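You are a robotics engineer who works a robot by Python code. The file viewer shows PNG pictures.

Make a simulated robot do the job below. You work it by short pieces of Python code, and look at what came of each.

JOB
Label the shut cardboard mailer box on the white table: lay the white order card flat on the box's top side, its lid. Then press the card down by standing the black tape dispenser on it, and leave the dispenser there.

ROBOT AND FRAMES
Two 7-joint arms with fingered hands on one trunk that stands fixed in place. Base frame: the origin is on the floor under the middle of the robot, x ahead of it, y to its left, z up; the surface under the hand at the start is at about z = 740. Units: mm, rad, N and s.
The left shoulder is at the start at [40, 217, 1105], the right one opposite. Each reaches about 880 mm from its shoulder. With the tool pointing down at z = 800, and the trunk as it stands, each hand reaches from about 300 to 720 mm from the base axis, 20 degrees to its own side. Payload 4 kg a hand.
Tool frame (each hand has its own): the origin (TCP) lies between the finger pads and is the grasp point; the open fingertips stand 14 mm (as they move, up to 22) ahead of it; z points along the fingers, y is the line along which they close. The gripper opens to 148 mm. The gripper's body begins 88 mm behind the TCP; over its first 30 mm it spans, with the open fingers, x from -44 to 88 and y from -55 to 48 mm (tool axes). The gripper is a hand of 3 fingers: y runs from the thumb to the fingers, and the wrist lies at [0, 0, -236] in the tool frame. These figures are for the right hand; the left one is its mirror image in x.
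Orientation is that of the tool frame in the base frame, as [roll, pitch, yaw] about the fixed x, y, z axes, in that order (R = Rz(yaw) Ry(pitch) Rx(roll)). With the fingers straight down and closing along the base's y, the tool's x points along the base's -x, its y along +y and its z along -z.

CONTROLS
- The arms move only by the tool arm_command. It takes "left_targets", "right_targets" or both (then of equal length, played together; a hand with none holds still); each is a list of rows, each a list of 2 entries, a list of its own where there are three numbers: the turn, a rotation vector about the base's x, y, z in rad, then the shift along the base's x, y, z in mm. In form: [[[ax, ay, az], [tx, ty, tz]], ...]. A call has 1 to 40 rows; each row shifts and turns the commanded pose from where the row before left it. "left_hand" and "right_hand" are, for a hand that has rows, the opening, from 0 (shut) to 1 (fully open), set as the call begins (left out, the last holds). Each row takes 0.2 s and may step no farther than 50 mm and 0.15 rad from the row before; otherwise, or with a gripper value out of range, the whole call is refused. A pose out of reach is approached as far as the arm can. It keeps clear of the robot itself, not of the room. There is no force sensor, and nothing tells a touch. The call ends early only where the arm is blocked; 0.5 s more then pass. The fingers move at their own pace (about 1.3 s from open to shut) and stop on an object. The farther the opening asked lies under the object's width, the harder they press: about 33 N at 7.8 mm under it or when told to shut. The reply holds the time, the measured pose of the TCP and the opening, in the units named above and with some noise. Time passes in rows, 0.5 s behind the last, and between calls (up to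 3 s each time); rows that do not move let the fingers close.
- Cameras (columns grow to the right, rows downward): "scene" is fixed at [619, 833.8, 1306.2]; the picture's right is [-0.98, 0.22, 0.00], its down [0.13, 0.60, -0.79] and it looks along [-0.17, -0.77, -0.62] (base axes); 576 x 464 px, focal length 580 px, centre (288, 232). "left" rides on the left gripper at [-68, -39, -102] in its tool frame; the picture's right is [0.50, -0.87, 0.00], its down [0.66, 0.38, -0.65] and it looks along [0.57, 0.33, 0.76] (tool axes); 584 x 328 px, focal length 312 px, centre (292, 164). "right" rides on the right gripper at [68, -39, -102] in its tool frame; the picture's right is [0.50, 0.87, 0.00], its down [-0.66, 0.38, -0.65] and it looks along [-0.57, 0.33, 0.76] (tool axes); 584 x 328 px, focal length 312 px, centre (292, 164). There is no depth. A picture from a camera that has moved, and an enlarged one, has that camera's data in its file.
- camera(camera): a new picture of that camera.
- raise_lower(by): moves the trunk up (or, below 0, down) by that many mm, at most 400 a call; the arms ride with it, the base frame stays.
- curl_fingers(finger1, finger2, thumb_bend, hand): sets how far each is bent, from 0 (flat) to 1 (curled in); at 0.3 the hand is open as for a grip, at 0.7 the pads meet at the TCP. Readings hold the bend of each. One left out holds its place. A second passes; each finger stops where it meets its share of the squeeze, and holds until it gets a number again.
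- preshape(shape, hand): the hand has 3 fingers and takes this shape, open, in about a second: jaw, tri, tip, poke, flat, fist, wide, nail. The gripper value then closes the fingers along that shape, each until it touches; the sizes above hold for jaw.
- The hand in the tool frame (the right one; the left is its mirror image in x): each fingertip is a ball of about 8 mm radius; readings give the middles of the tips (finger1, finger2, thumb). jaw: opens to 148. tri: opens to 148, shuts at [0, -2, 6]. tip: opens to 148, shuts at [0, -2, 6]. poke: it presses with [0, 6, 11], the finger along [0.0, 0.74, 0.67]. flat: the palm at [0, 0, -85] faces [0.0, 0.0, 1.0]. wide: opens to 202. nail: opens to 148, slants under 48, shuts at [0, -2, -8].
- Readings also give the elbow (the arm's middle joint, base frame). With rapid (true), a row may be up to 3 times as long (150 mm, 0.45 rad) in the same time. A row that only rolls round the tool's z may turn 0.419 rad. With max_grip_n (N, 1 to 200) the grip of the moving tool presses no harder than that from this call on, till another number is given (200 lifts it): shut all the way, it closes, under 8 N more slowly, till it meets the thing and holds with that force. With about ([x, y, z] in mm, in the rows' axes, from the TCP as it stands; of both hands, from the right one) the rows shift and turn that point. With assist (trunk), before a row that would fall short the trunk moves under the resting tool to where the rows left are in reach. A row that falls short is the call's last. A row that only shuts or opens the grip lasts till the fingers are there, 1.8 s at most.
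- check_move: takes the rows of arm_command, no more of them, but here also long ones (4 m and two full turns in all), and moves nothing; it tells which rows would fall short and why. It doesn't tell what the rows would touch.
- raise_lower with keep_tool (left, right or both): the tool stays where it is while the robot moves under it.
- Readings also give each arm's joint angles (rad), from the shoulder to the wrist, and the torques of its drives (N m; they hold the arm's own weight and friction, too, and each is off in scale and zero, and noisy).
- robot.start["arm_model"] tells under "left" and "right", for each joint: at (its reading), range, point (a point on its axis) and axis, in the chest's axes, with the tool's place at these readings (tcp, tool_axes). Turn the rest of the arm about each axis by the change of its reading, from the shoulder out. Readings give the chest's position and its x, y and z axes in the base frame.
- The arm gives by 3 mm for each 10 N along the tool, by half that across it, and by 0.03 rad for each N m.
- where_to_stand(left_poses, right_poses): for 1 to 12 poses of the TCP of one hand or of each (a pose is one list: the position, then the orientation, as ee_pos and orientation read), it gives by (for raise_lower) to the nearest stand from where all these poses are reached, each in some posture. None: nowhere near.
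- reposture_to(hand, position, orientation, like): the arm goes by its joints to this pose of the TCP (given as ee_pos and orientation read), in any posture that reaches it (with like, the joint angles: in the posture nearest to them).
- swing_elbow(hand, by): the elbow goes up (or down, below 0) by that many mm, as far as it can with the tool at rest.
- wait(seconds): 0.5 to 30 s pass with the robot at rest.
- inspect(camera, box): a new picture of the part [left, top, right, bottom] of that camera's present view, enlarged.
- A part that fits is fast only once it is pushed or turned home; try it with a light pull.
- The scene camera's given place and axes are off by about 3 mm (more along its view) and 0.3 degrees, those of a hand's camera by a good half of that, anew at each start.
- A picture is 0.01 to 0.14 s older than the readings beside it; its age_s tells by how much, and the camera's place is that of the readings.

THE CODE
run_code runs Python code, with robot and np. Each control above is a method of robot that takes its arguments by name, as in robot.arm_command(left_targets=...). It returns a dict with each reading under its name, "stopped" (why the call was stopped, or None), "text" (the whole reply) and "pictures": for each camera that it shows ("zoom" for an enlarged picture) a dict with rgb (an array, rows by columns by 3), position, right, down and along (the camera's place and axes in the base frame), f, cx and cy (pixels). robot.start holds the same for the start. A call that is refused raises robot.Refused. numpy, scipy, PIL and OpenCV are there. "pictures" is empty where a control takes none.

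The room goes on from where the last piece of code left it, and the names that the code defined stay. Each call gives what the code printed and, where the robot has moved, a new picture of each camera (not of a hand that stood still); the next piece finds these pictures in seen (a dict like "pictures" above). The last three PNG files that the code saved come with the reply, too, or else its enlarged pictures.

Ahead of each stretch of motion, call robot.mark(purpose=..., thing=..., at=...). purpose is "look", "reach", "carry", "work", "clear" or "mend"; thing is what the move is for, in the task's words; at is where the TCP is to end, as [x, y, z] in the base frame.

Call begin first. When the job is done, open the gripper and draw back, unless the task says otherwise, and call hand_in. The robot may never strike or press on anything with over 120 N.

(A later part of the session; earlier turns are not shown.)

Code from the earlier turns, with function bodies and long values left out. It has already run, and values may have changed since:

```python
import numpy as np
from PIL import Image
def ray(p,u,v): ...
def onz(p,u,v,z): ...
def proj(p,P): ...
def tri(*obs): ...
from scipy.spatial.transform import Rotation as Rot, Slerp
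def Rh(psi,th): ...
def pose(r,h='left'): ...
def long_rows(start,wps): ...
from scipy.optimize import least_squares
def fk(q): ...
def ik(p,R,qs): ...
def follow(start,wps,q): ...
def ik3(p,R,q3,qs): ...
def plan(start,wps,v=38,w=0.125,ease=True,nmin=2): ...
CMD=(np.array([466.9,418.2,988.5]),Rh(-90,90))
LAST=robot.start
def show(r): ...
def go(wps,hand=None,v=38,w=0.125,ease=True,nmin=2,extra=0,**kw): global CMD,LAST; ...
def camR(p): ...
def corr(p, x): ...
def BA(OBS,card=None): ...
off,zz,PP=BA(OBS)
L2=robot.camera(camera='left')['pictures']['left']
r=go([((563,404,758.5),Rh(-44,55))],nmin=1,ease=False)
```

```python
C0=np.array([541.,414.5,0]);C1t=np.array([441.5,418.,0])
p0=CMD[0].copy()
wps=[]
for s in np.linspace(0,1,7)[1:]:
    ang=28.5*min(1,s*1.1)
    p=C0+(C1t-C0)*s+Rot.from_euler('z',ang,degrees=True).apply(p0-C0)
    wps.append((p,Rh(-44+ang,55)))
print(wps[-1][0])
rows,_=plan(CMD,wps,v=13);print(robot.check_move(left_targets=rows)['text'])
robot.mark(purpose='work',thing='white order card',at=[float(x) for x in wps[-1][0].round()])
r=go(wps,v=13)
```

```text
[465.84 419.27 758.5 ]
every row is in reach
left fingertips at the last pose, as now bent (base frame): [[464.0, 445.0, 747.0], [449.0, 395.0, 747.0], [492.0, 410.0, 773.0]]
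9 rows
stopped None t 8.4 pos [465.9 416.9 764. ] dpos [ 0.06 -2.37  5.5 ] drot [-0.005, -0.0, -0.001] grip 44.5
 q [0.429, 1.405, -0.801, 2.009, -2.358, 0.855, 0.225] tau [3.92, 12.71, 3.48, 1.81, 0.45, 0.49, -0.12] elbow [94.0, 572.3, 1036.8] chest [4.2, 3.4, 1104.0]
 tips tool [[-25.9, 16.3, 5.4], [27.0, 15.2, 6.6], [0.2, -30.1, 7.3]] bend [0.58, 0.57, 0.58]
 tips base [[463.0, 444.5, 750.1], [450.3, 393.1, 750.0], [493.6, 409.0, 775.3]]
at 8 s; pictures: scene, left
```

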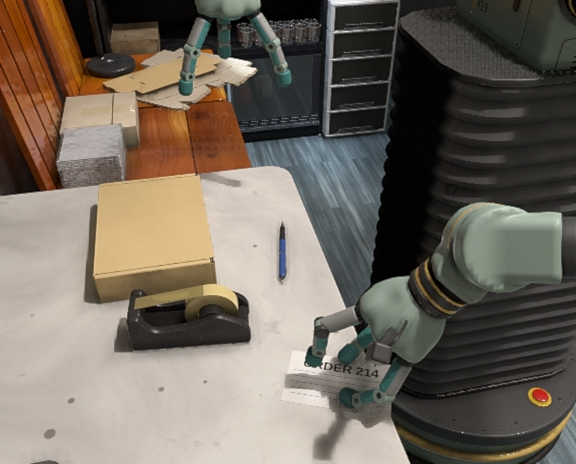

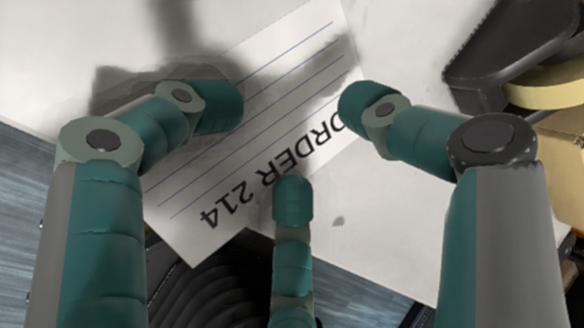

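```python
L3=seen['left'];S3=seen['scene']
a=robot.inspect(camera='left',box=[120,130,320,290]);b=robot.inspect(camera='left',box=[200,0,400,140]);c=robot.inspect(camera='scene',box=[270,330,420,430])
A3,B3,C3=[z['pictures']['zoom'] for z in (a,b,c)]
TZ=741.3
print(onz(corr(L3,off['l']),193,268,TZ),onz(corr(S3,off['s']),291,351,TZ),onz(corr(S3,off['s']),282,400,TZ))
```

```text
[392.57 411.91 741.3 ] [510.78 362.8  741.3 ] [536.75 431.55 741.3 ]
at 8 s; pictures: 046_zoom.png, 047_zoom.png, 048_zoom.png
```

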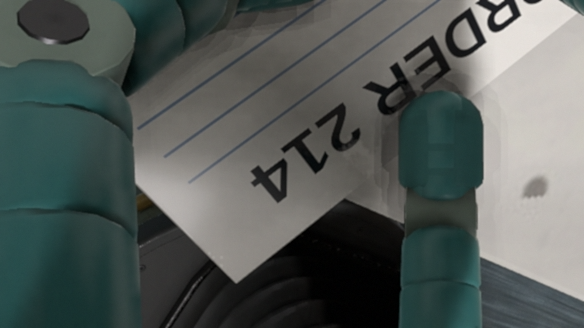

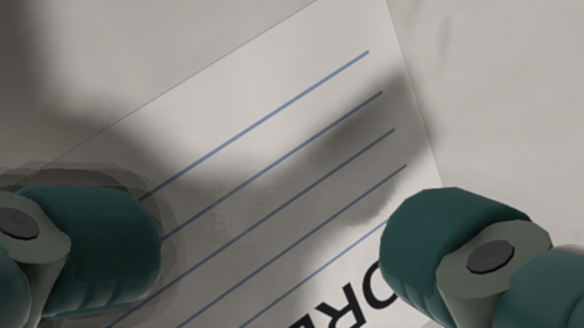

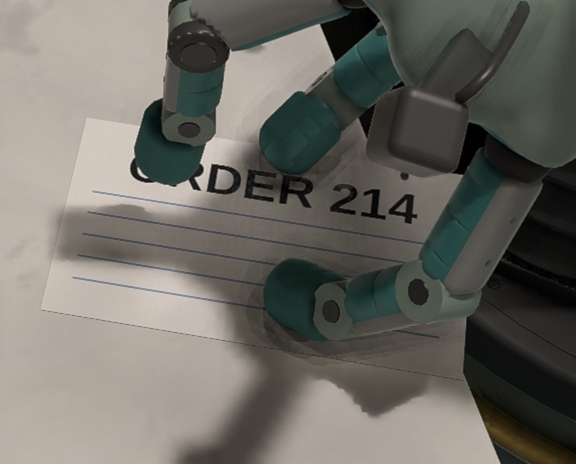

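```python
p=CMD[0]+np.array([-20,6,0.3])
robot.mark(purpose='work',thing='white order card',at=[446,423,763])
r=go([(p,CMD[1])],v=8)
```

```text
4 rows
stopped None t 9.6 pos [445.9 423.2 762.7] dpos [ 0.06 -2.07  3.9 ] drot [-0.003, 0.0, 0.001] grip 45.4
 q [0.37, 1.471, -0.806, 2.049, -2.361, 0.773, 0.295] tau [3.61, 13.55, 3.39, 1.31, 0.43, 0.31, -0.16] elbow [81.5, 575.7, 1058.5] chest [4.0, 3.4, 1104.0]
 tips tool [[-25.8, 14.9, 6.3], [25.5, 15.8, 5.8], [0.2, -30.1, 7.3]] bend [0.58, 0.58, 0.58]
 tips base [[444.5, 450.3, 748.9], [429.8, 401.1, 749.0], [473.7, 415.4, 774.0]]
at 10 s; pictures: scene, left
```

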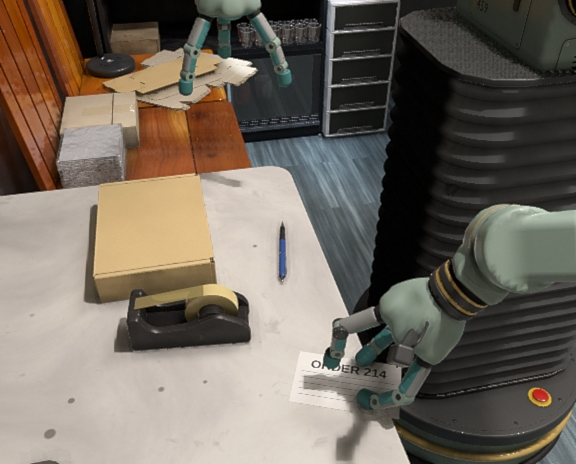

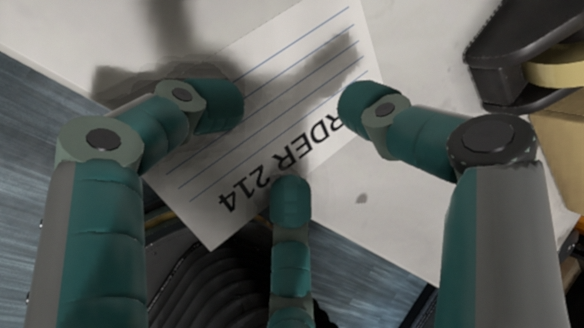

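```python
L4=seen['left'];S4=seen['scene']
a=robot.inspect(camera='left',box=[120,130,320,290]);b=robot.inspect(camera='left',box=[200,0,400,140]);c=robot.inspect(camera='scene',box=[280,335,430,435])
A4,B4,C4=[z['pictures']['zoom'] for z in (a,b,c)]
```

```text
at 10 s; pictures: 051_zoom.png, 052_zoom.png, 053_zoom.png
```

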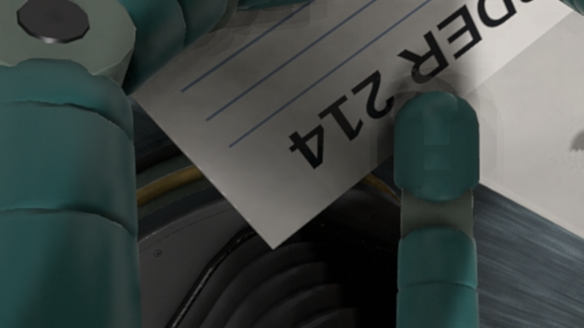

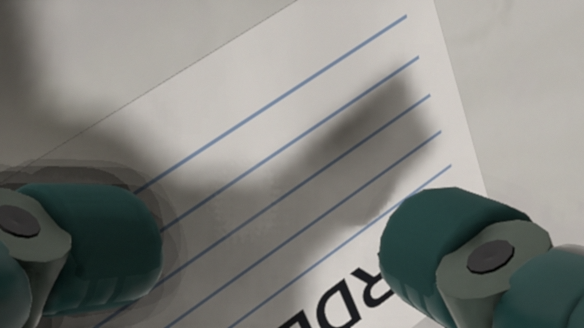

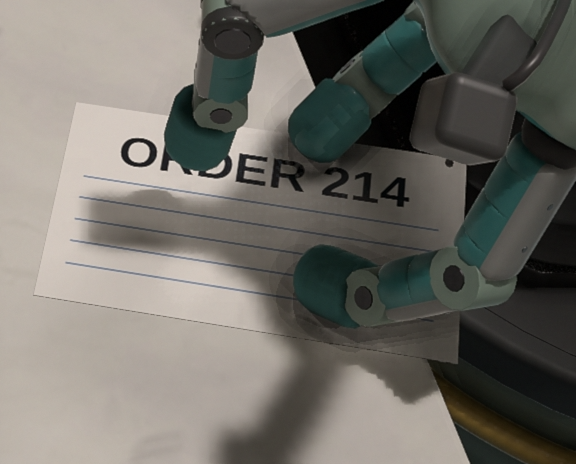

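```python
cs=lambda p:corr(p,off['s']);cl=lambda p:corr(p,off['l'])
print('c1',onz(cs(C4),76,102,TZ),'c2',onz(cs(C4),34,295,TZ),'c4',onz(cs(C4),458,363,TZ),'c3',onz(cl(A4),274,249,TZ),'c4l',onz(cl(A4),133,95,TZ))
print('before c1',onz(cs(C3),86,118,TZ),'c2',onz(cs(C3),41,310,TZ),'c4',onz(cs(C3),464,380,TZ),'c3',onz(cl(A3),236,283,TZ))
print('edge',onz(cs(C4),428,360,TZ),onz(cs(C4),470,462,TZ),onz(cl(A4),480,182,TZ),onz(cl(L4),0,54,TZ))
```

```text
c1 [500.05 365.36 741.3 ] c2 [529.42 435.1  741.3 ] c4 [413.51 484.23 741.3 ] c3 [382.56 413.99 741.3 ] c4l [402.74 461.26 741.3 ]
before c1 [508.82 362.08 741.3 ] c2 [538.32 431.65 741.3 ] c4 [422.5  481.52 741.3 ] c3 [392.51 412.04 741.3 ]
edge [421.72 481.42 741.3 ] [421.75 515.08 741.3 ] [420.45 368.78 741.3 ] [419.03 515.6  741.3 ]
at 10 s; pictures: none, as the robot has not moved
```

```python
qn=np.array(LAST['left_joint angles'])
c3=np.array([382.8,414.2]);hd=np.radians(-22.8);U=np.array([np.cos(hd),np.sin(hd)]);V=np.array([-np.sin(hd),np.cos(hd)])
pin=np.r_[c3+11*U+18*V,TZ];print(pin)
psi,th=-23,10
Rp=Rh(psi,th)
# pinch point in the tool frame: between thumb (y=-11) and fingers (y=+5.5)
tp=np.array([0,-2.7,6.])
Ppin=pin-Rp.apply(tp);print(Ppin)
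Ppre=Ppin-np.r_[38*U,0]
def probe(wps):
    rows,poses=plan(CMD,wps)
    out=[]
    for tail in ([(Ppin,Rp),(Ppin+[0,0,70],Rh(-23,16)),((520,280,850),Rh(-15,16)),((612,95,820),Rh(0,16))],[(wps[-1][0],wps[-1][1]*Rot.from_rotvec([0,0,1.2]))],[(wps[-1][0],wps[-1][1]*Rot.from_rotvec([0,0,-1.2]))]):
        out.append(robot.check_move(left_targets=rows+long_rows(poses[-1],tail))['text'].split('\n')[0][:130])
    return len(rows),out
for mid in (-18,-23,-28,-33,-38):
    wps=[(CMD[0]+[-4,2,18],Rh(-17,53)),((400,440,782),Rh(mid,40)),((362,442,765),Rh((mid+psi)/2,22)),(Ppre,Rp)]
    print(mid,probe(wps))
follow(CMD,wps+[(Ppin,Rp),(Ppin+[0,0,70],Rh(-23,16)),((520,280,850),Rh(-15,16)),((612,95,820),Rh(0,16))],qn)
```

```text
[399.92 426.53 741.3 ]
[394.05 429.02 739.68]
-18 (8, ['every row is in reach', 'every row is in reach', 'every row is in reach'])
-23 (8, ['every row is in reach', 'every row is in reach', 'every row is in reach'])
-28 (9, ['every row is in reach', 'every row is in reach', 'every row is in reach'])
-33 (9, ['every row is in reach', 'every row is in reach', 'every row is in reach'])
-38 (10, ['every row is in reach', 'every row is in reach', 'every row is in reach'])
[441.84 427.27 776.8 ] q [ 0.36  1.52 -0.81  2.05 -2.3   0.68  0.28] e 0.0 elbow [  74.  581. 1073.] wrist [306. 469. 965.]
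[400. 440. 782.] q [ 0.72  1.66 -1.4   1.88 -0.48  0.34 -1.67] e 0.1 elbow [  43.  583. 1109.] wrist [258. 551. 934.]
[362. 442. 765.] q [ 1.64  1.72 -2.57  1.85  0.62  0.6  -3.  ] e 3.0 elbow [   4.  581. 1077.] wrist [174. 554. 856.]
[359.01 443.75 739.68] q [ 1.64  1.79 -2.57  1.85  0.62  0.7  -3.  ] e 66.5 elbow [ -20.  577. 1075.] wrist [153. 564. 855.]
[394.05 429.02 739.68] q [ 1.64  1.67 -2.57  1.8   0.7   0.7  -3.  ] e 73.7 elbow [  23.  582. 1078.] wrist [193. 562. 856.]
[394.05 429.02 809.68] q [ 1.84  1.84 -2.57  2.    0.78  0.37 -3.  ] e 13.6 elbow [ -31.  573. 1058.] wrist [185. 527. 888.]
[520. 280. 850.] q [ 1.27  1.23 -1.97  2.24 -0.29 -0.99 -0.95] e 0.0 elbow [ 179.  552. 1049.] wrist [301. 339. 915.]
[612.  95. 820.] q [ 1.1   0.49 -1.7   1.91  0.28 -1.74 -0.89] e 0.0 elbow [338. 363. 948.] wrist [385.  95. 885.]
at 10 s; pictures: scene
```

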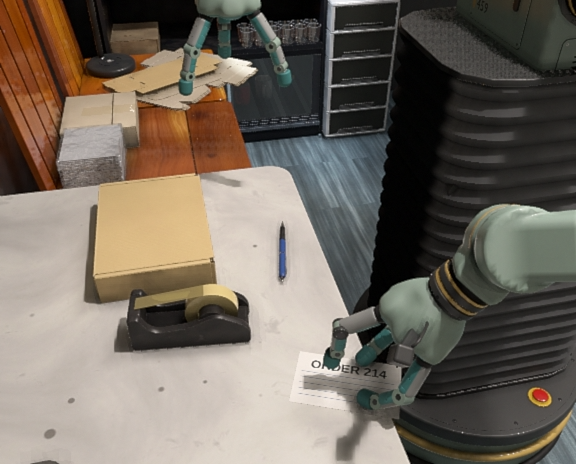

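```python
wps=[(CMD[0]+[-3,2,20],Rh(-17,53)),((400,440,785),Rh(-23,40)),((362,443,767),Rh(-23,22)),(Ppre+[-2,1,0],Rp)]
rows,poses=plan(CMD,wps,v=28,w=0.095);print(len(rows),robot.check_move(left_targets=rows)['text'])
robot.mark(purpose='reach',thing='white order card',at=[394,429,740])
r=go(wps,v=28,w=0.095)
```

```text
10 every row is in reach
left fingertips at the last pose, as now bent (base frame): [[369.0, 466.0, 726.0], [348.0, 418.0, 725.0], [366.0, 439.0, 770.0]]
10 rows
stopped None t 13.4 pos [355.7 442.7 741.2] dpos [-1.31 -2.05  1.52] drot [-0.002, 0.0, 0.003] grip 45.1
 q [-0.583, 0.522, 0.571, 1.763, -1.244, 0.897, -1.768] tau [-1.6, 9.16, 4.5, 5.16, 0.82, 0.06, -0.25] elbow [-109.5, 412.7, 835.5] chest [3.3, 1.3, 1103.7]
 tips tool [[-25.8, 14.9, 6.3], [25.8, 14.4, 5.5], [0.2, -30.1, 7.3]] bend [0.58, 0.58, 0.58]
 tips base [[369.0, 465.0, 725.4], [348.4, 417.8, 726.1], [367.1, 437.8, 769.6]]
at 13 s; pictures: scene, left
```

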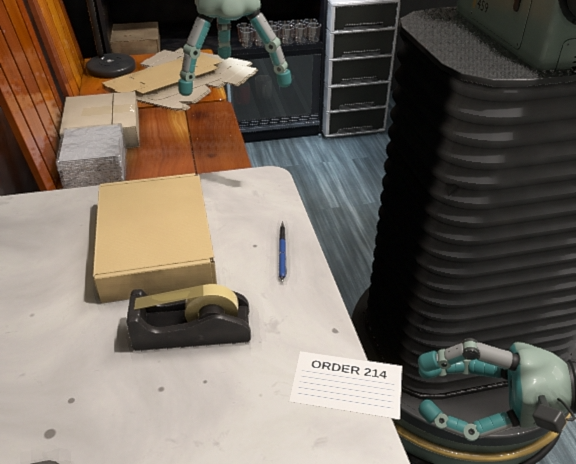

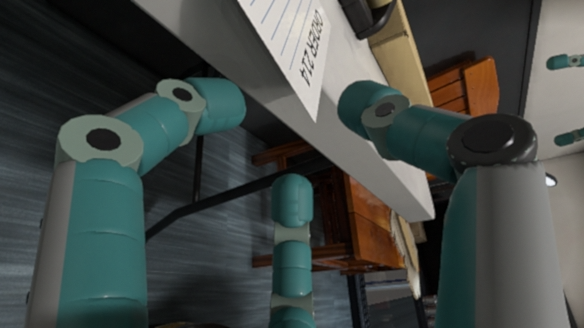

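```python
L5=seen['left'];S5=seen['scene']
a=robot.inspect(camera='left',box=[200,0,420,150]);c=robot.inspect(camera='scene',box=[280,335,480,455])
A5,C5=[z['pictures']['zoom'] for z in (a,c)]
for hdg in (0,-8):
    print(robot.check_move(left_targets=long_rows(CMD,[(Ppin,Rp),(Ppin+[0,0,70],Rh(-23,16)),((520,280,850),Rh(-15,16)),((612,95,820),Rh(hdg,16)),((560,105,830),Rh(hdg,20))]))['text'])
```

```text
every row is in reach
left fingertips at the last pose, as now bent (base frame): [[559.0, 130.0, 816.0], [559.0, 78.0, 816.0], [575.0, 104.0, 858.0]]
every row is in reach
left fingertips at the last pose, as now bent (base frame): [[563.0, 129.0, 816.0], [556.0, 78.0, 816.0], [574.0, 101.0, 858.0]]
at 13 s; pictures: scene, 073_zoom.png, 074_zoom.png
```

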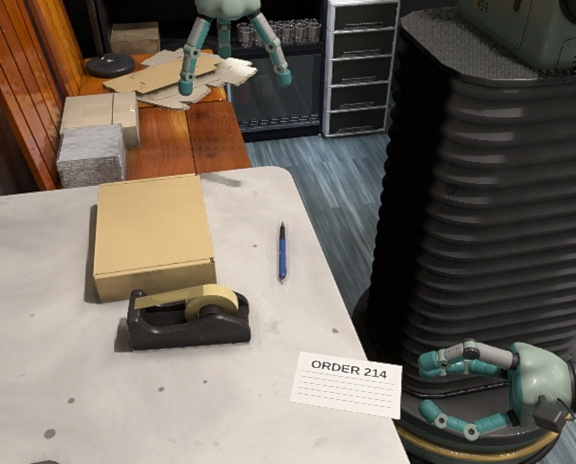

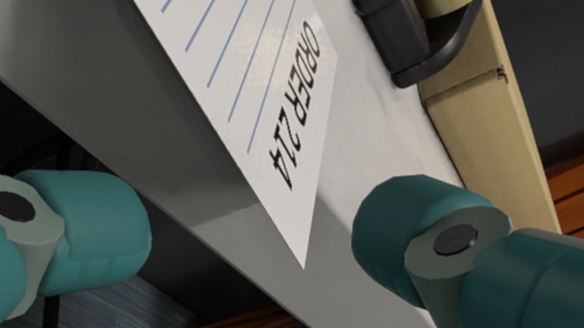

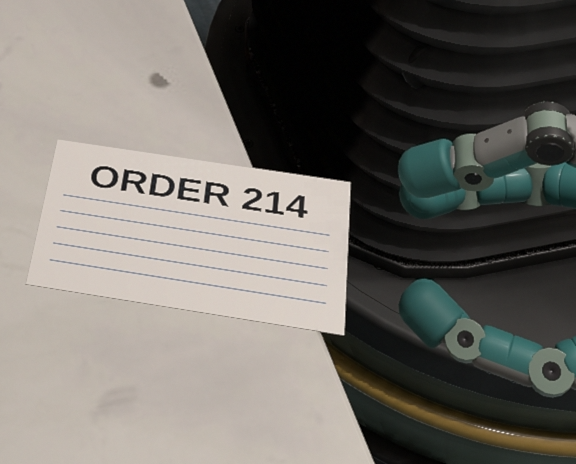

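```python
print('c3',tri((cs(C5),351,182),(cl(A5),304,269)),tri((cs(C5),351,182),(A5,304,269)))
print('c1',tri((cs(C5),57,140),(cl(A5),337,55)))
print('l1 end',tri((cs(C5),330,235),(cl(A5),248,153)))
for n,uv in dict(c1=(57,140),c2=(25,284),c3=(351,182),c4=(345,335)).items(): print(n,onz(cs(C5),*uv,TZ))
p,R=pose(LAST);tips=p+R.apply(LAST['left_fingertips'])
for t in tips: print(t,proj(cs(C5),t),proj(cl(A5),t))
print('edge',onz(cs(C5),254,166,TZ),onz(cs(C5),322,333,TZ),onz(cl(A5),320,187,TZ))
```

```text
c3 (array([382.9, 413.6, 739.7]), [0.1, 0.1]) (array([382.6, 413.1, 739.9]), [0.4, 0.4])
c1 (array([499.9, 364.9, 739.7]), [0.2, 0.2])
l1 end (array([401.3, 437.5, 739.6]), [0.1, 0.1])
c1 [500.18 365.94 741.3 ]
c2 [529.64 435.21 741.3 ]
c3 [383.5  414.62 741.3 ]
c4 [412.98 484.49 741.3 ]
[369.03 465.05 725.38] [424.65 297.52] [111.66 236.86]
[348.38 417.76 726.12] [426.02 196.57] [255.23 412.42]
[367.08 437.76 769.58] [418.74 174.73] [396.57 234.18]
edge [420.99 397.72 741.3 ] [421.42 481.75 741.3 ] [414.88 401.32 741.3 ]
at 13 s; pictures: none, as the robot has not moved
```

```python
robot.mark(purpose='reach',thing='white order card',at=[394,429,738])
r=go([((394.8,430.6,736.6),Rp)],hand=0.22,v=14)
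a=robot.inspect(camera='left',box=[180,40,420,240]);c=robot.inspect(camera='scene',box=[340,335,460,445])
```

```text
4 rows
stopped None t 14.7 pos [392.3 428.5 737.7] dpos [-2.5 -2.1  1.1] drot [-0.004, 0.001, 0.003] grip 32.6
 q [-0.496, 0.546, 0.482, 1.756, -1.295, 0.813, -1.682] tau [0.51, 10.66, 4.29, 5.54, 0.65, -0.14, -0.13] elbow [-82.4, 417.0, 822.1] chest [3.4, 1.3, 1103.7]
 tips tool [[-20.1, 12.3, 7.3], [21.3, 10.3, 4.1], [0.4, -24.5, 6.3]] bend [0.62, 0.62, 0.61]
 tips base [[404.7, 445.0, 724.2], [386.1, 408.0, 726.9], [401.8, 424.2, 760.7]]
at 15 s; pictures: scene, left, 079_zoom.png, 080_zoom.png
```

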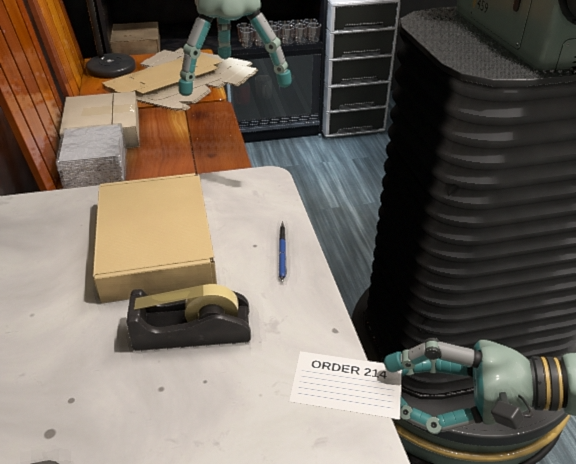

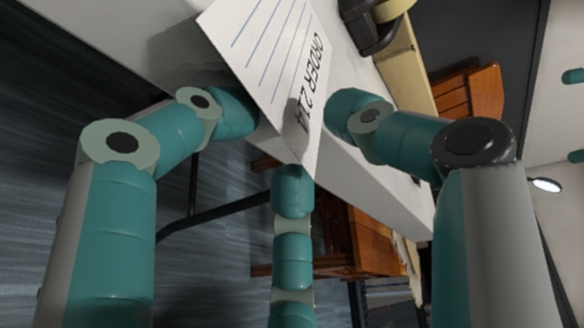

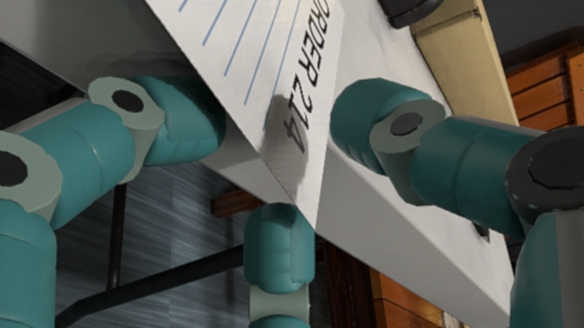

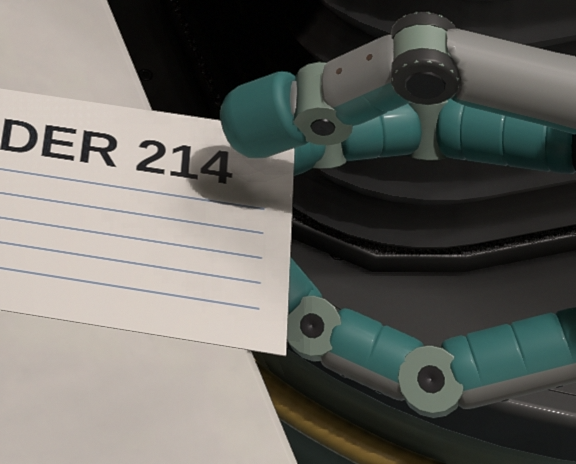

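```python
r=go([(CMD[0]+np.r_[5.5*U+1.0*V,0.8],Rp)],hand=0.16,nmin=1,ease=False)
r=robot.arm_command(left_targets=[[[0,0,0],[0,0,0]]],left_hand=0.0,max_grip_n=7);LAST=r;show(r)
a=robot.inspect(camera='left',box=[180,40,420,240]);c=robot.inspect(camera='scene',box=[280,325,460,445])
```

```text
1 rows
stopped None t 15.5 pos [398.6 427.5 739.8] dpos [-1.66 -1.89  2.4 ] drot [-0.003, 0.003, 0.003] grip 23.4
 q [-0.48, 0.553, 0.468, 1.752, -1.302, 0.801, -1.667] tau [0.9, 10.56, 4.3, 5.58, 0.66, -0.15, -0.16] elbow [-74.9, 420.6, 821.5] chest [3.5, 1.3, 1103.7]
 tips tool [[-7.2, 2.7, 0.1], [6.9, 3.2, 0.5], [0.4, -11.2, 1.2]] bend [0.72, 0.72, 0.65]
 tips base [[401.0, 434.3, 737.1], [395.9, 421.2, 736.6], [401.4, 426.0, 750.6]]
stopped None t 17.9 pos [398.7 427.5 739.8] dpos [-1.56 -1.89  2.4 ] drot [-0.001, 0.002, 0.003] grip 3.3
 q [-0.48, 0.553, 0.468, 1.752, -1.302, 0.801, -1.665] tau [0.45, 10.06, 4.46, 5.19, 0.72, -0.1, -0.2] elbow [-74.9, 420.6, 821.5] chest [3.5, 1.3, 1103.7]
 tips tool [[-6.1, 0.3, 6.5], [5.8, 0.6, 5.8], [-0.1, -11.4, 4.8]] bend [0.71, 0.71, 0.66]
 tips base [[406.9, 430.7, 738.4], [401.6, 420.0, 738.2], [404.9, 425.0, 750.2]]
at 18 s; pictures: scene, left, 084_zoom.png, 085_zoom.png
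```

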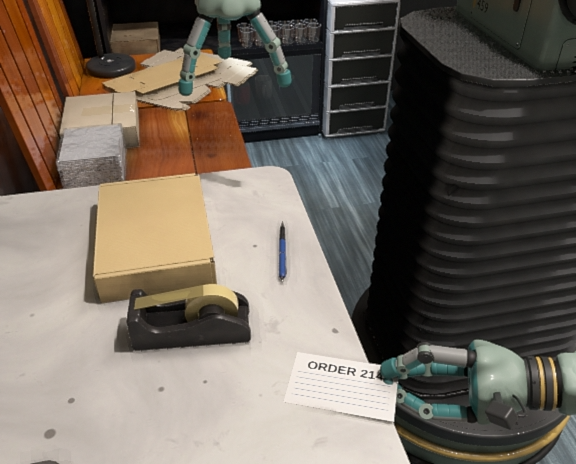

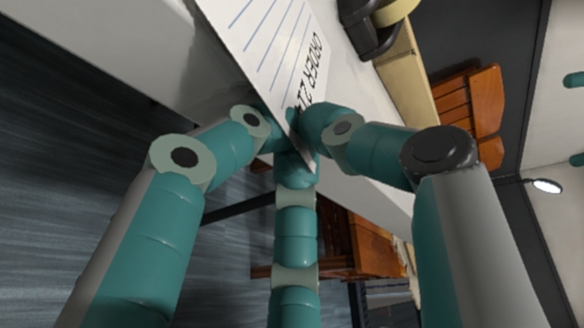

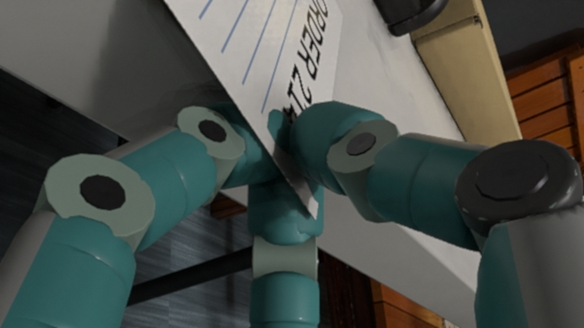

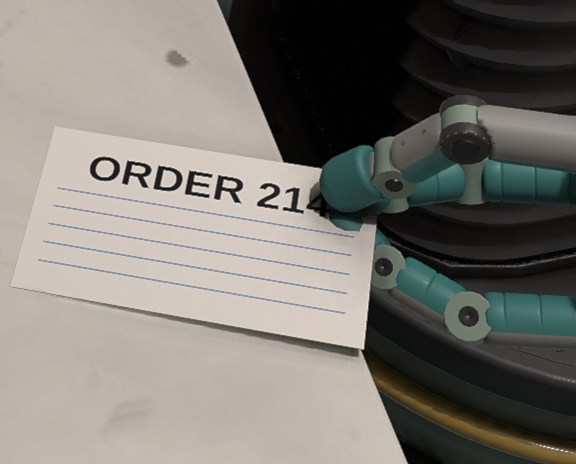

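```python
robot.mark(purpose='carry',thing='white order card',at=[615,93,815])
r=go([(CMD[0]+[0,0,25],Rp),(CMD[0]+[12,-14,85],Rh(-21,12))],v=20)
a=robot.inspect(camera='left',box=[140,0,420,240]);c=robot.inspect(camera='scene',box=[270,250,470,420])
L6=a['pictures']['zoom'];C6=c['pictures']['zoom']
```

```text
6 rows
stopped None t 19.7 pos [410.4 412.5 824.2] dpos [-1.86 -2.89  1.8 ] drot [-0.003, -0.001, 0.002] grip 2.7
 q [-0.604, 0.738, 0.485, 2.054, -1.501, 0.518, -1.07] tau [0.86, 10.81, 4.92, 4.9, 0.4, -0.6, -0.16] elbow [-83.8, 474.6, 875.4] chest [3.4, 1.4, 1103.7]
 tips tool [[-6.1, 0.3, 6.5], [5.8, 0.6, 5.8], [-0.1, -11.4, 4.8]] bend [0.71, 0.71, 0.67]
 tips base [[418.5, 416.0, 822.6], [413.5, 405.1, 822.4], [417.0, 410.1, 834.4]]
at 20 s; pictures: scene, left, 088_zoom.png, 089_zoom.png
```

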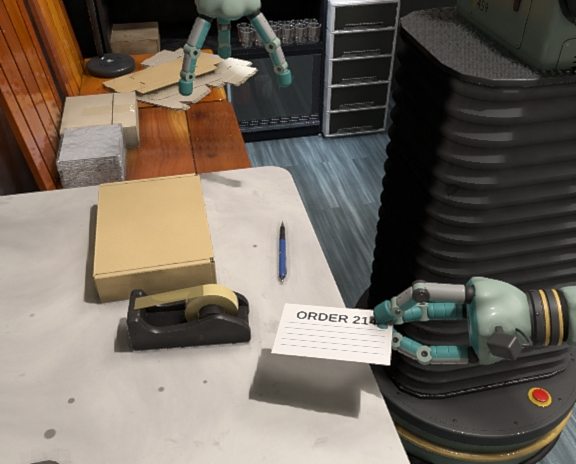

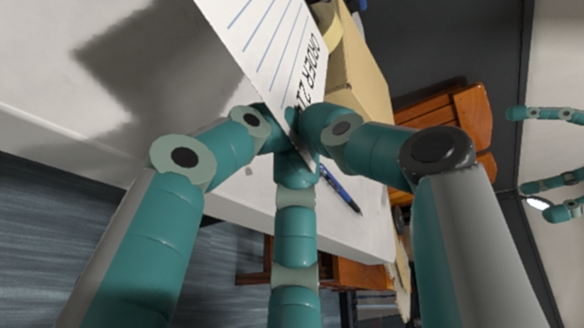

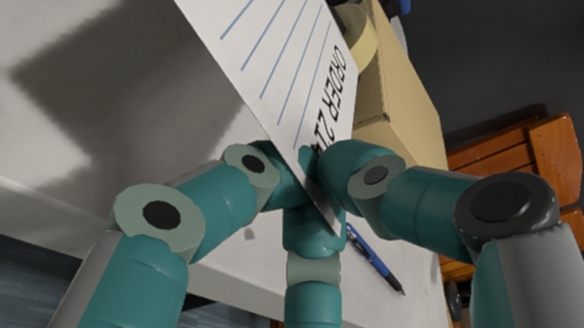

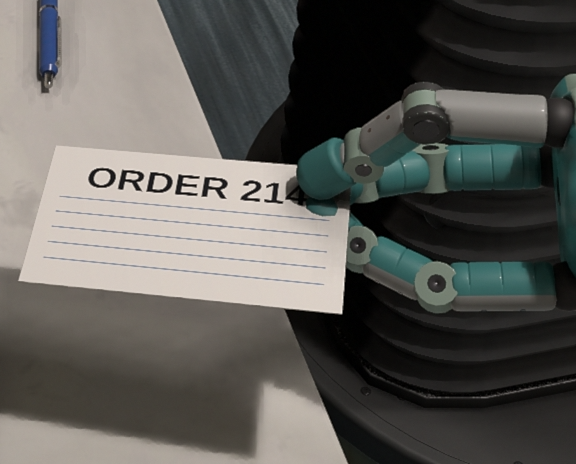

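```python
zc=740.2
k={n:onz(cs(C5),*uv,zc) for n,uv in dict(c1=(57,140),c2=(25,284),c3=(351,182),c4=(345,335),e1=(330,235),e2=(329,251),e3=(328,268),e4=(327,285),e5=(326,303)).items()}
uu=(k['c1']-k['c3'])+(k['c2']-k['c4']);uu/=np.linalg.norm(uu);vv=np.cross([0,0,1],uu)
CK={n:np.array([(p-k['c3'])@uu,(p-k['c3'])@vv,0]) for n,p in k.items()};print(CK)
def fitcard(obs,x0):
    def f(x):
        R=Rot.from_euler('xyz',x[3:],degrees=True)
        return np.concatenate([proj(p,x[:3]+R.apply(CK[n]))-[u,v] for n,p,u,v in obs])
    s=least_squares(f,x0);print('fit',s.x,'res',s.fun.round(1));return s.x[:3],Rot.from_euler('xyz',s.x[3:],degrees=True)
obs=[('c1',cs(C6),56,145),('c2',cs(C6),19,281),('c4',cs(C6),343,314),('c3',cl(L6),337,237),('c1',cl(L6),359,72),('e2',cl(L6),278,125),('e3',cl(L6),260,99),('e4',cl(L6),241,71),('e5',cl(L6),221,40)]
cp,cR=fitcard(obs,[400,400,828,0,5,-21])
p,R=pose(LAST)
cpT=R.inv().apply(cp-p);cRT=R.inv()*cR
def cardat(P,Q): return np.array([np.array(P)+Q.apply(cpT+cRT.apply(CK[n])) for n in ('c1','c2','c3','c4')])
print(cardat(p,R));print(cardat([615,95,815],Rh(0,16)))
```

```text
{'c1': array([126.67,   0.28,   0.  ]), 'c2': array([127.02,  75.7 ,   0.  ]), 'c3': array([0., 0., 0.]), 'c4': array([ 0.14, 75.98,  0.  ]), 'e1': array([ 7.72, 29.26,  0.  ]), 'e2': array([ 7.82, 37.34,  0.  ]), 'e3': array([ 7.89, 45.77,  0.  ]), 'e4': array([ 7.96, 54.04,  0.  ]), 'e5': array([ 8.01, 62.62,  0.  ])}
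fit [400.37 404.49 828.09  -0.57   4.67 -23.7 ] res [ 1.   0.6 -0.9 -1.1 -0.8  0.2  1.5  0.9 -1.1 -1.4 -0.8  0.5 -0.2  0.1
  0.4  0.1 -0.4 -0.4]
[[516.09 354.01 817.78]
 [546.66 422.95 817.  ]
 [400.37 404.49 828.09]
 [430.97 474.04 827.33]]
[[733.81  78.   799.95]
 [737.77 153.31 799.04]
 [608.77  83.94 819.33]
 [612.55 159.82 818.44]]
at 20 s; pictures: none, as the robot has not moved
```

```python
BZ=786.5
Rpl=Rh(2,25)
cc=cardat([0,0,0],Rpl);far=cc[:2].mean(0);mid=cc.mean(0)
Ppl=np.array([735-far[0],110-mid[1],BZ-cc[:2,2].min()]);print(Ppl,cardat(Ppl,Rpl))
dp=np.array([-1.5,-2.3,1.5])
wps=[((455,350,862),Rh(-17,14)),((545,205,872),Rh(-8,18)),(Ppl-dp+[-3,4,14],Rpl)]
rows,poses=plan(CMD,wps,v=36)
print(len(rows),robot.check_move(left_targets=rows+long_rows(poses[-1],[(Ppl,Rpl),(Ppl+[-55,0,0],Rpl),(Ppl+[-60,0,-40],Rpl)]))['text'])
print(np.array([cardat(*p)[:,2].min() for p in poses]))
```

```text
[618.91  84.27 821.47] [[734.43  71.3  788.02]
 [735.57 146.69 786.5 ]
 [613.83  73.02 826.73]
 [614.77 148.99 825.26]]
13 every row is in reach
left fingertips at the last pose, as now bent (base frame): [[562.0, 89.0, 780.0], [563.0, 78.0, 780.0], [567.0, 83.0, 792.0]]
[824.95 841.2  850.11 851.92 853.02 853.44 853.14 852.1  847.17 836.88
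 822.93 806.69 799.  ]
at 20 s; pictures: scene
```

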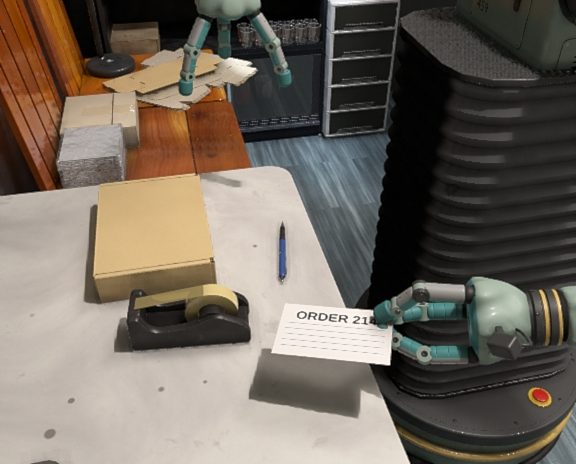

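```python
robot.mark(purpose='carry',thing='white order card',at=[619,84,821])
r=go(wps,v=36)
c=robot.inspect(camera='scene',box=[80,140,280,310]);a=robot.inspect(camera='left',box=[140,0,420,240]);b=robot.inspect(camera='right',box=[180,40,460,260])
C7,L7,R7=[z['pictures']['zoom'] for z in (c,a,b)]
```

```text
13 rows
stopped None t 24.6 pos [616.   87.9 835.9] dpos [-1.41 -2.67  1.93] drot [0.002, -0.003, -0.0] grip 3.0
 q [0.578, 0.248, -0.796, 1.944, 0.246, -1.688, -1.768] tau [12.84, 0.18, 3.89, 5.26, -0.31, 0.05, -0.21] elbow [254.4, 285.4, 815.5] chest [5.1, 0.4, 1104.6]
 tips tool [[-6.1, 0.3, 6.5], [5.8, 0.6, 5.8], [-0.1, -11.4, 4.8]] bend [0.71, 0.71, 0.67]
 tips base [[621.6, 94.2, 832.9], [621.2, 82.3, 832.9], [625.1, 88.3, 844.2]]
at 25 s; pictures: scene, left, 094_zoom.png, 095_zoom.png, 096_zoom.png
```

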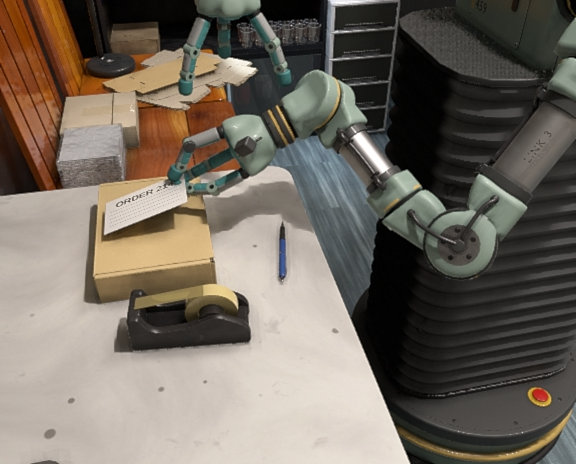

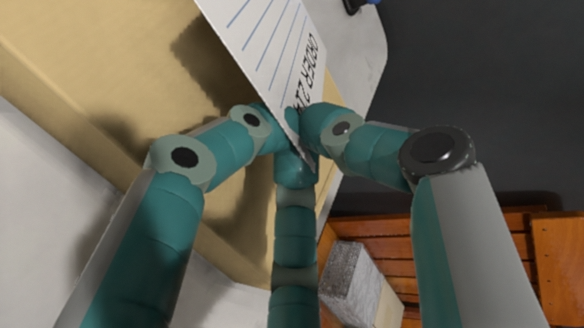

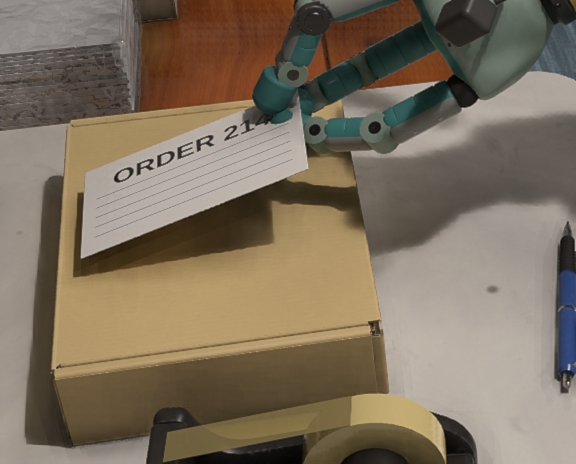

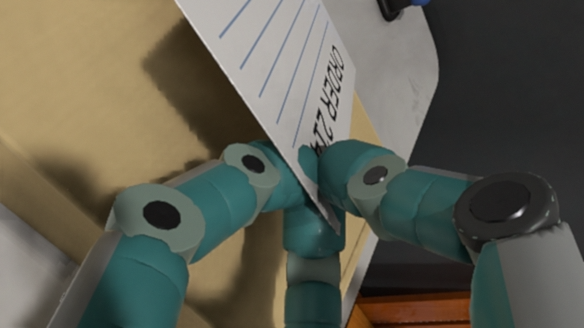

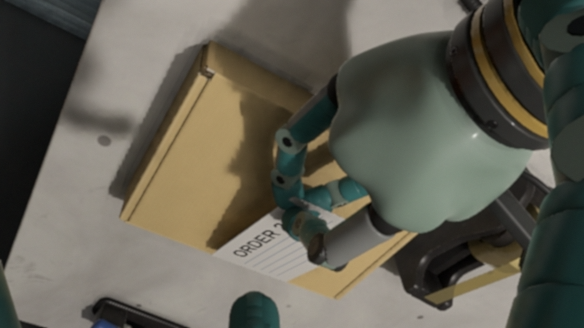

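```python
cr=lambda p:corr(p,off['r'])
p,R=pose(LAST);print(cardat(p,R))
obs=[('c1',cs(C7),86,171),('c2',cs(C7),81,258),('c4',cs(C7),308,169),('c3',cl(L7),335,233),('c1',cl(L7),356,82),('c1',cr(R7),213,253),('e3',cl(L7),259,96),('e4',cl(L7),240,68),('e5',cl(L7),219,38)]
cp,cR=fitcard(obs,[612,76,840,0,18,0])
cpT=R.inv().apply(cp-p);cRT=R.inv()*cR
print(cardat(p,R))
for a_,b_ in [((381,321),None),((52,371),(333,297)),((69,119),(119,217))]:
    print(onz(cs(C7),*a_,BZ), tri((cs(C7),*a_),(cr(R7),*b_)) if b_ else '')
```

```text
[[731.62  74.99 802.78]
 [732.77 150.38 801.42]
 [610.9   76.64 841.11]
 [611.85 152.61 839.81]]
fit [612.03  77.53 843.07  -1.81  19.08  -2.22] res [ 1.6  0.1 -1.4 -0.4 -2.8  0.1  2.9  4.2 -1.9 -5.  -5.2 -2.1 -1.3  0.5
 -0.8  0.2 -0.7 -1.6]
[[731.66  73.17 801.65]
 [734.14 148.52 799.29]
 [612.03  77.53 843.07]
 [614.32 153.44 840.76]]
[586.96 216.47 786.5 ] 
[747.38 219.99 786.5 ] (array([747.5, 219.1, 785.7]), [0.0, 0.0])
[747.33  -7.24 786.5 ] (array([746.4,  -4. , 787.9]), [0.7, 0.7])
at 25 s; pictures: none, as the robot has not moved
```

```python
r=go([(CMD[0]+[2,-3.5,-16],Rpl)],v=8)
robot.mark(purpose='clear',thing='white order card',at=[572,86,815])
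r=robot.curl_fingers(thumb_bend=0.56,hand='left');LAST=r;show(r)
c=robot.inspect(camera='scene',box=[80,140,280,310]);a=robot.inspect(camera='left',box=[140,0,420,240])
C8,L8=[z['pictures']['zoom'] for z in (c,a)]
```

```text
4 rows
stopped None t 26.1 pos [618.1  86.1 819.8] dpos [-1.31 -0.97  1.83] drot [0.002, -0.003, -0.0] grip 3.0
 q [0.567, 0.251, -0.822, 1.906, 0.204, -1.635, -1.752] tau [12.71, -0.55, 3.52, 5.56, -0.49, -0.01, -0.18] elbow [248.5, 288.6, 811.4] chest [5.1, 0.4, 1104.6]
 tips tool [[-6.1, 0.3, 6.5], [5.8, 0.6, 5.8], [-0.1, -11.4, 4.8]] bend [0.71, 0.71, 0.67]
 tips base [[623.7, 92.4, 816.8], [623.3, 80.5, 816.8], [627.2, 86.5, 828.1]]
stopped None t 27.4 pos [617.9  86.  819.8] dpos [-1.51 -1.07  1.83] drot [0.002, -0.003, -0.0] grip 13.8
 q [0.567, 0.251, -0.822, 1.908, 0.204, -1.635, -1.752] tau [13.22, -0.11, 3.74, 5.2, -0.41, -0.05, -0.2] elbow [248.5, 288.6, 811.4] chest [5.1, 0.4, 1104.6]
 tips tool [[-6.2, -2.5, 5.4], [4.4, -2.2, 6.7], [0.4, -29.7, 5.2]] bend [0.71, 0.71, 0.57]
 tips base [[623.6, 92.4, 819.8], [625.1, 81.8, 819.0], [635.1, 86.1, 844.6]]
at 27 s; pictures: scene, left, 100_zoom.png, 101_zoom.png
```

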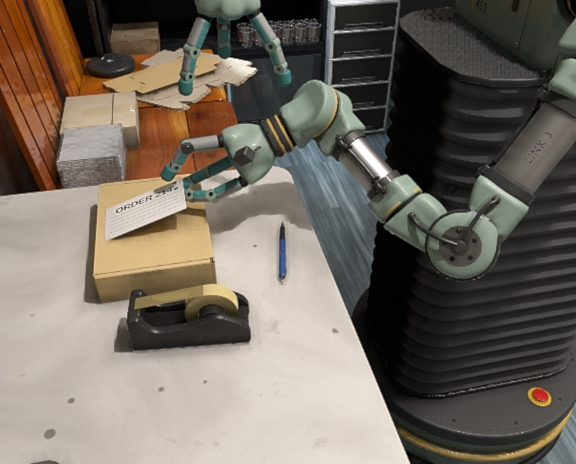

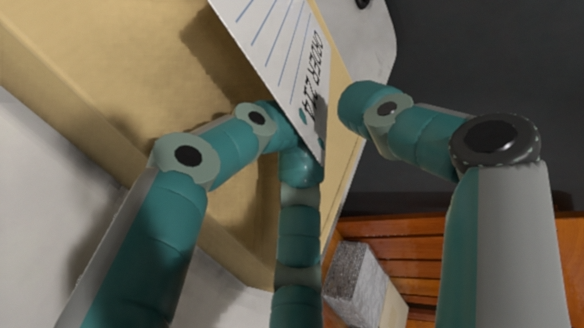

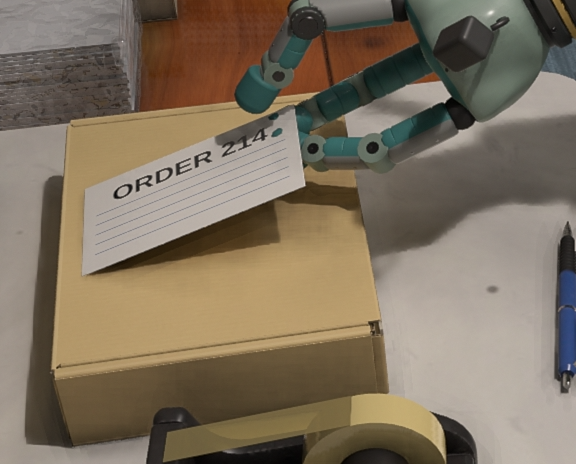

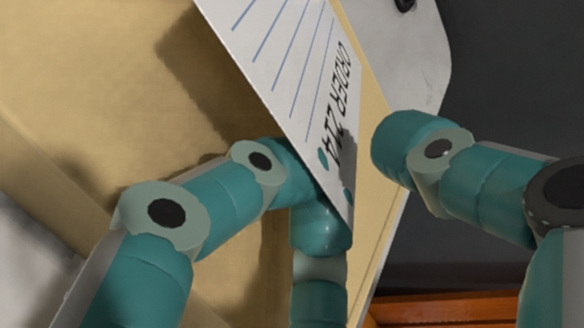

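```python
r=go([(CMD[0]+[-36,0,-2],Rpl)],v=18,ease=False)
c=robot.inspect(camera='scene',box=[80,140,280,310]);b=robot.inspect(camera='right',box=[180,40,460,260])
C9,R9=[z['pictures']['zoom'] for z in (c,b)]
```

```text
3 rows
stopped None t 28.6 pos [581.6  85.6 817.1] dpos [-1.81 -1.47  1.13] drot [0.002, -0.003, -0.002] grip 17.6
 q [0.49, 0.262, -0.824, 2.026, 0.188, -1.714, -1.738] tau [11.54, 0.24, 3.28, 5.64, -0.47, -0.15, -0.17] elbow [226.2, 288.3, 799.3] chest [4.8, 0.5, 1104.6]
 tips tool [[-6.2, -2.5, 5.4], [4.4, -2.2, 6.7], [-0.5, -33.6, 6.2]] bend [0.71, 0.71, 0.56]
 tips base [[587.3, 92.0, 817.1], [588.7, 81.4, 816.3], [601.3, 86.7, 845.0]]
at 29 s; pictures: scene, left, 104_zoom.png, 105_zoom.png
```

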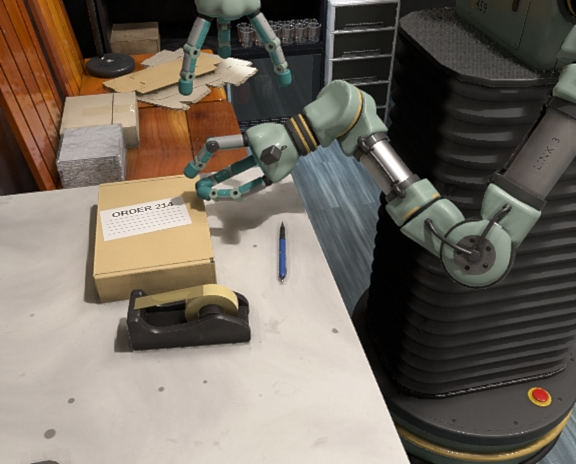

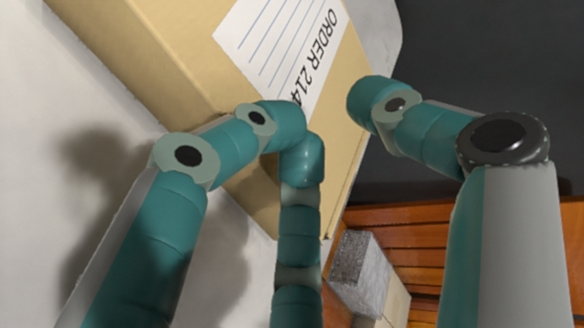

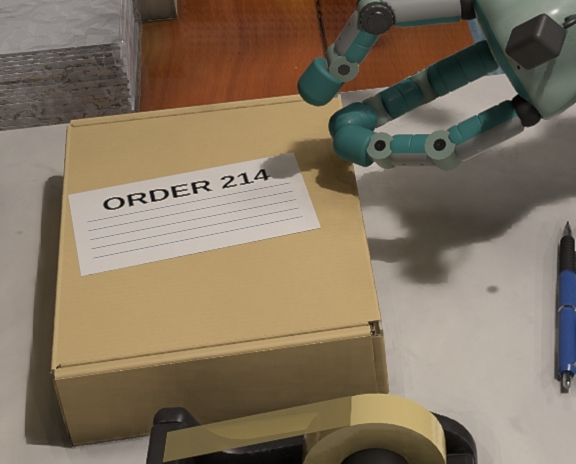

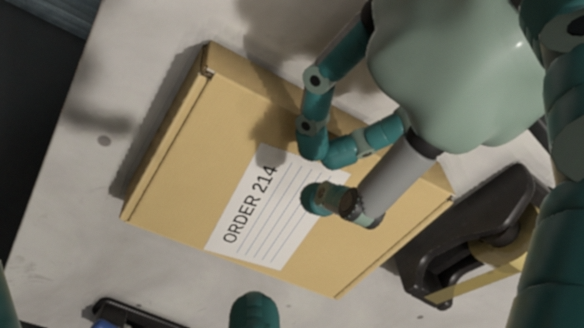

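```python
cn=np.array([onz(cs(C9),*uv,BZ) for uv in [(69,195),(81,275),(292,152),(320,228)]]);print(cn,cn.mean(0))
print([onz(cr(R9),*uv,BZ) for uv in [(204,249),(281,270),(261,144),(351,174)]])
print('box',[onz(cr(R9),*uv,BZ) for uv in [(119,217),(333,297),(454,196),(203,72)]])
d1=robot.inspect(camera='scene',box=[115,270,265,360]);d2=robot.inspect(camera='right',box=[380,135,510,260])
D1,D2=d1['pictures']['zoom'],d2['pictures']['zoom']
im=Image.fromarray(D1['rgb']);g=(255*(np.asarray(im)/255.)**0.55).astype('uint8');Image.fromarray(g).resize((1152,928),Image.LANCZOS).save('d1.png')
g=(255*(D2['rgb']/255.)**0.55).astype('uint8');Image.fromarray(g).resize((1168,656),Image.LANCZOS).save('d2.png')
g=(255*(L2['rgb']/255.)**0.55).astype('uint8');Image.fromarray(g).resize((1168,656),Image.LANCZOS).save('d3.png')
```

```text
[[744.56  72.07 786.5 ]
 [735.87 146.58 786.5 ]
 [619.98  55.62 786.5 ]
 [610.38 132.1  786.5 ]] [677.7  101.59 786.5 ]
[array([747.12,  75.9 , 786.5 ]), array([737.29, 151.26, 786.5 ]), array([622.55,  60.99, 786.5 ]), array([612.07, 135.72, 786.5 ])]
box [array([746.9 ,  -3.66, 786.5 ]), array([746.75, 218.46, 786.5 ]), array([588.73, 221.49, 786.5 ]), array([592.05,  -1.31, 786.5 ])]
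at 29 s; pictures: d1.png, d2.png, d3.png
```

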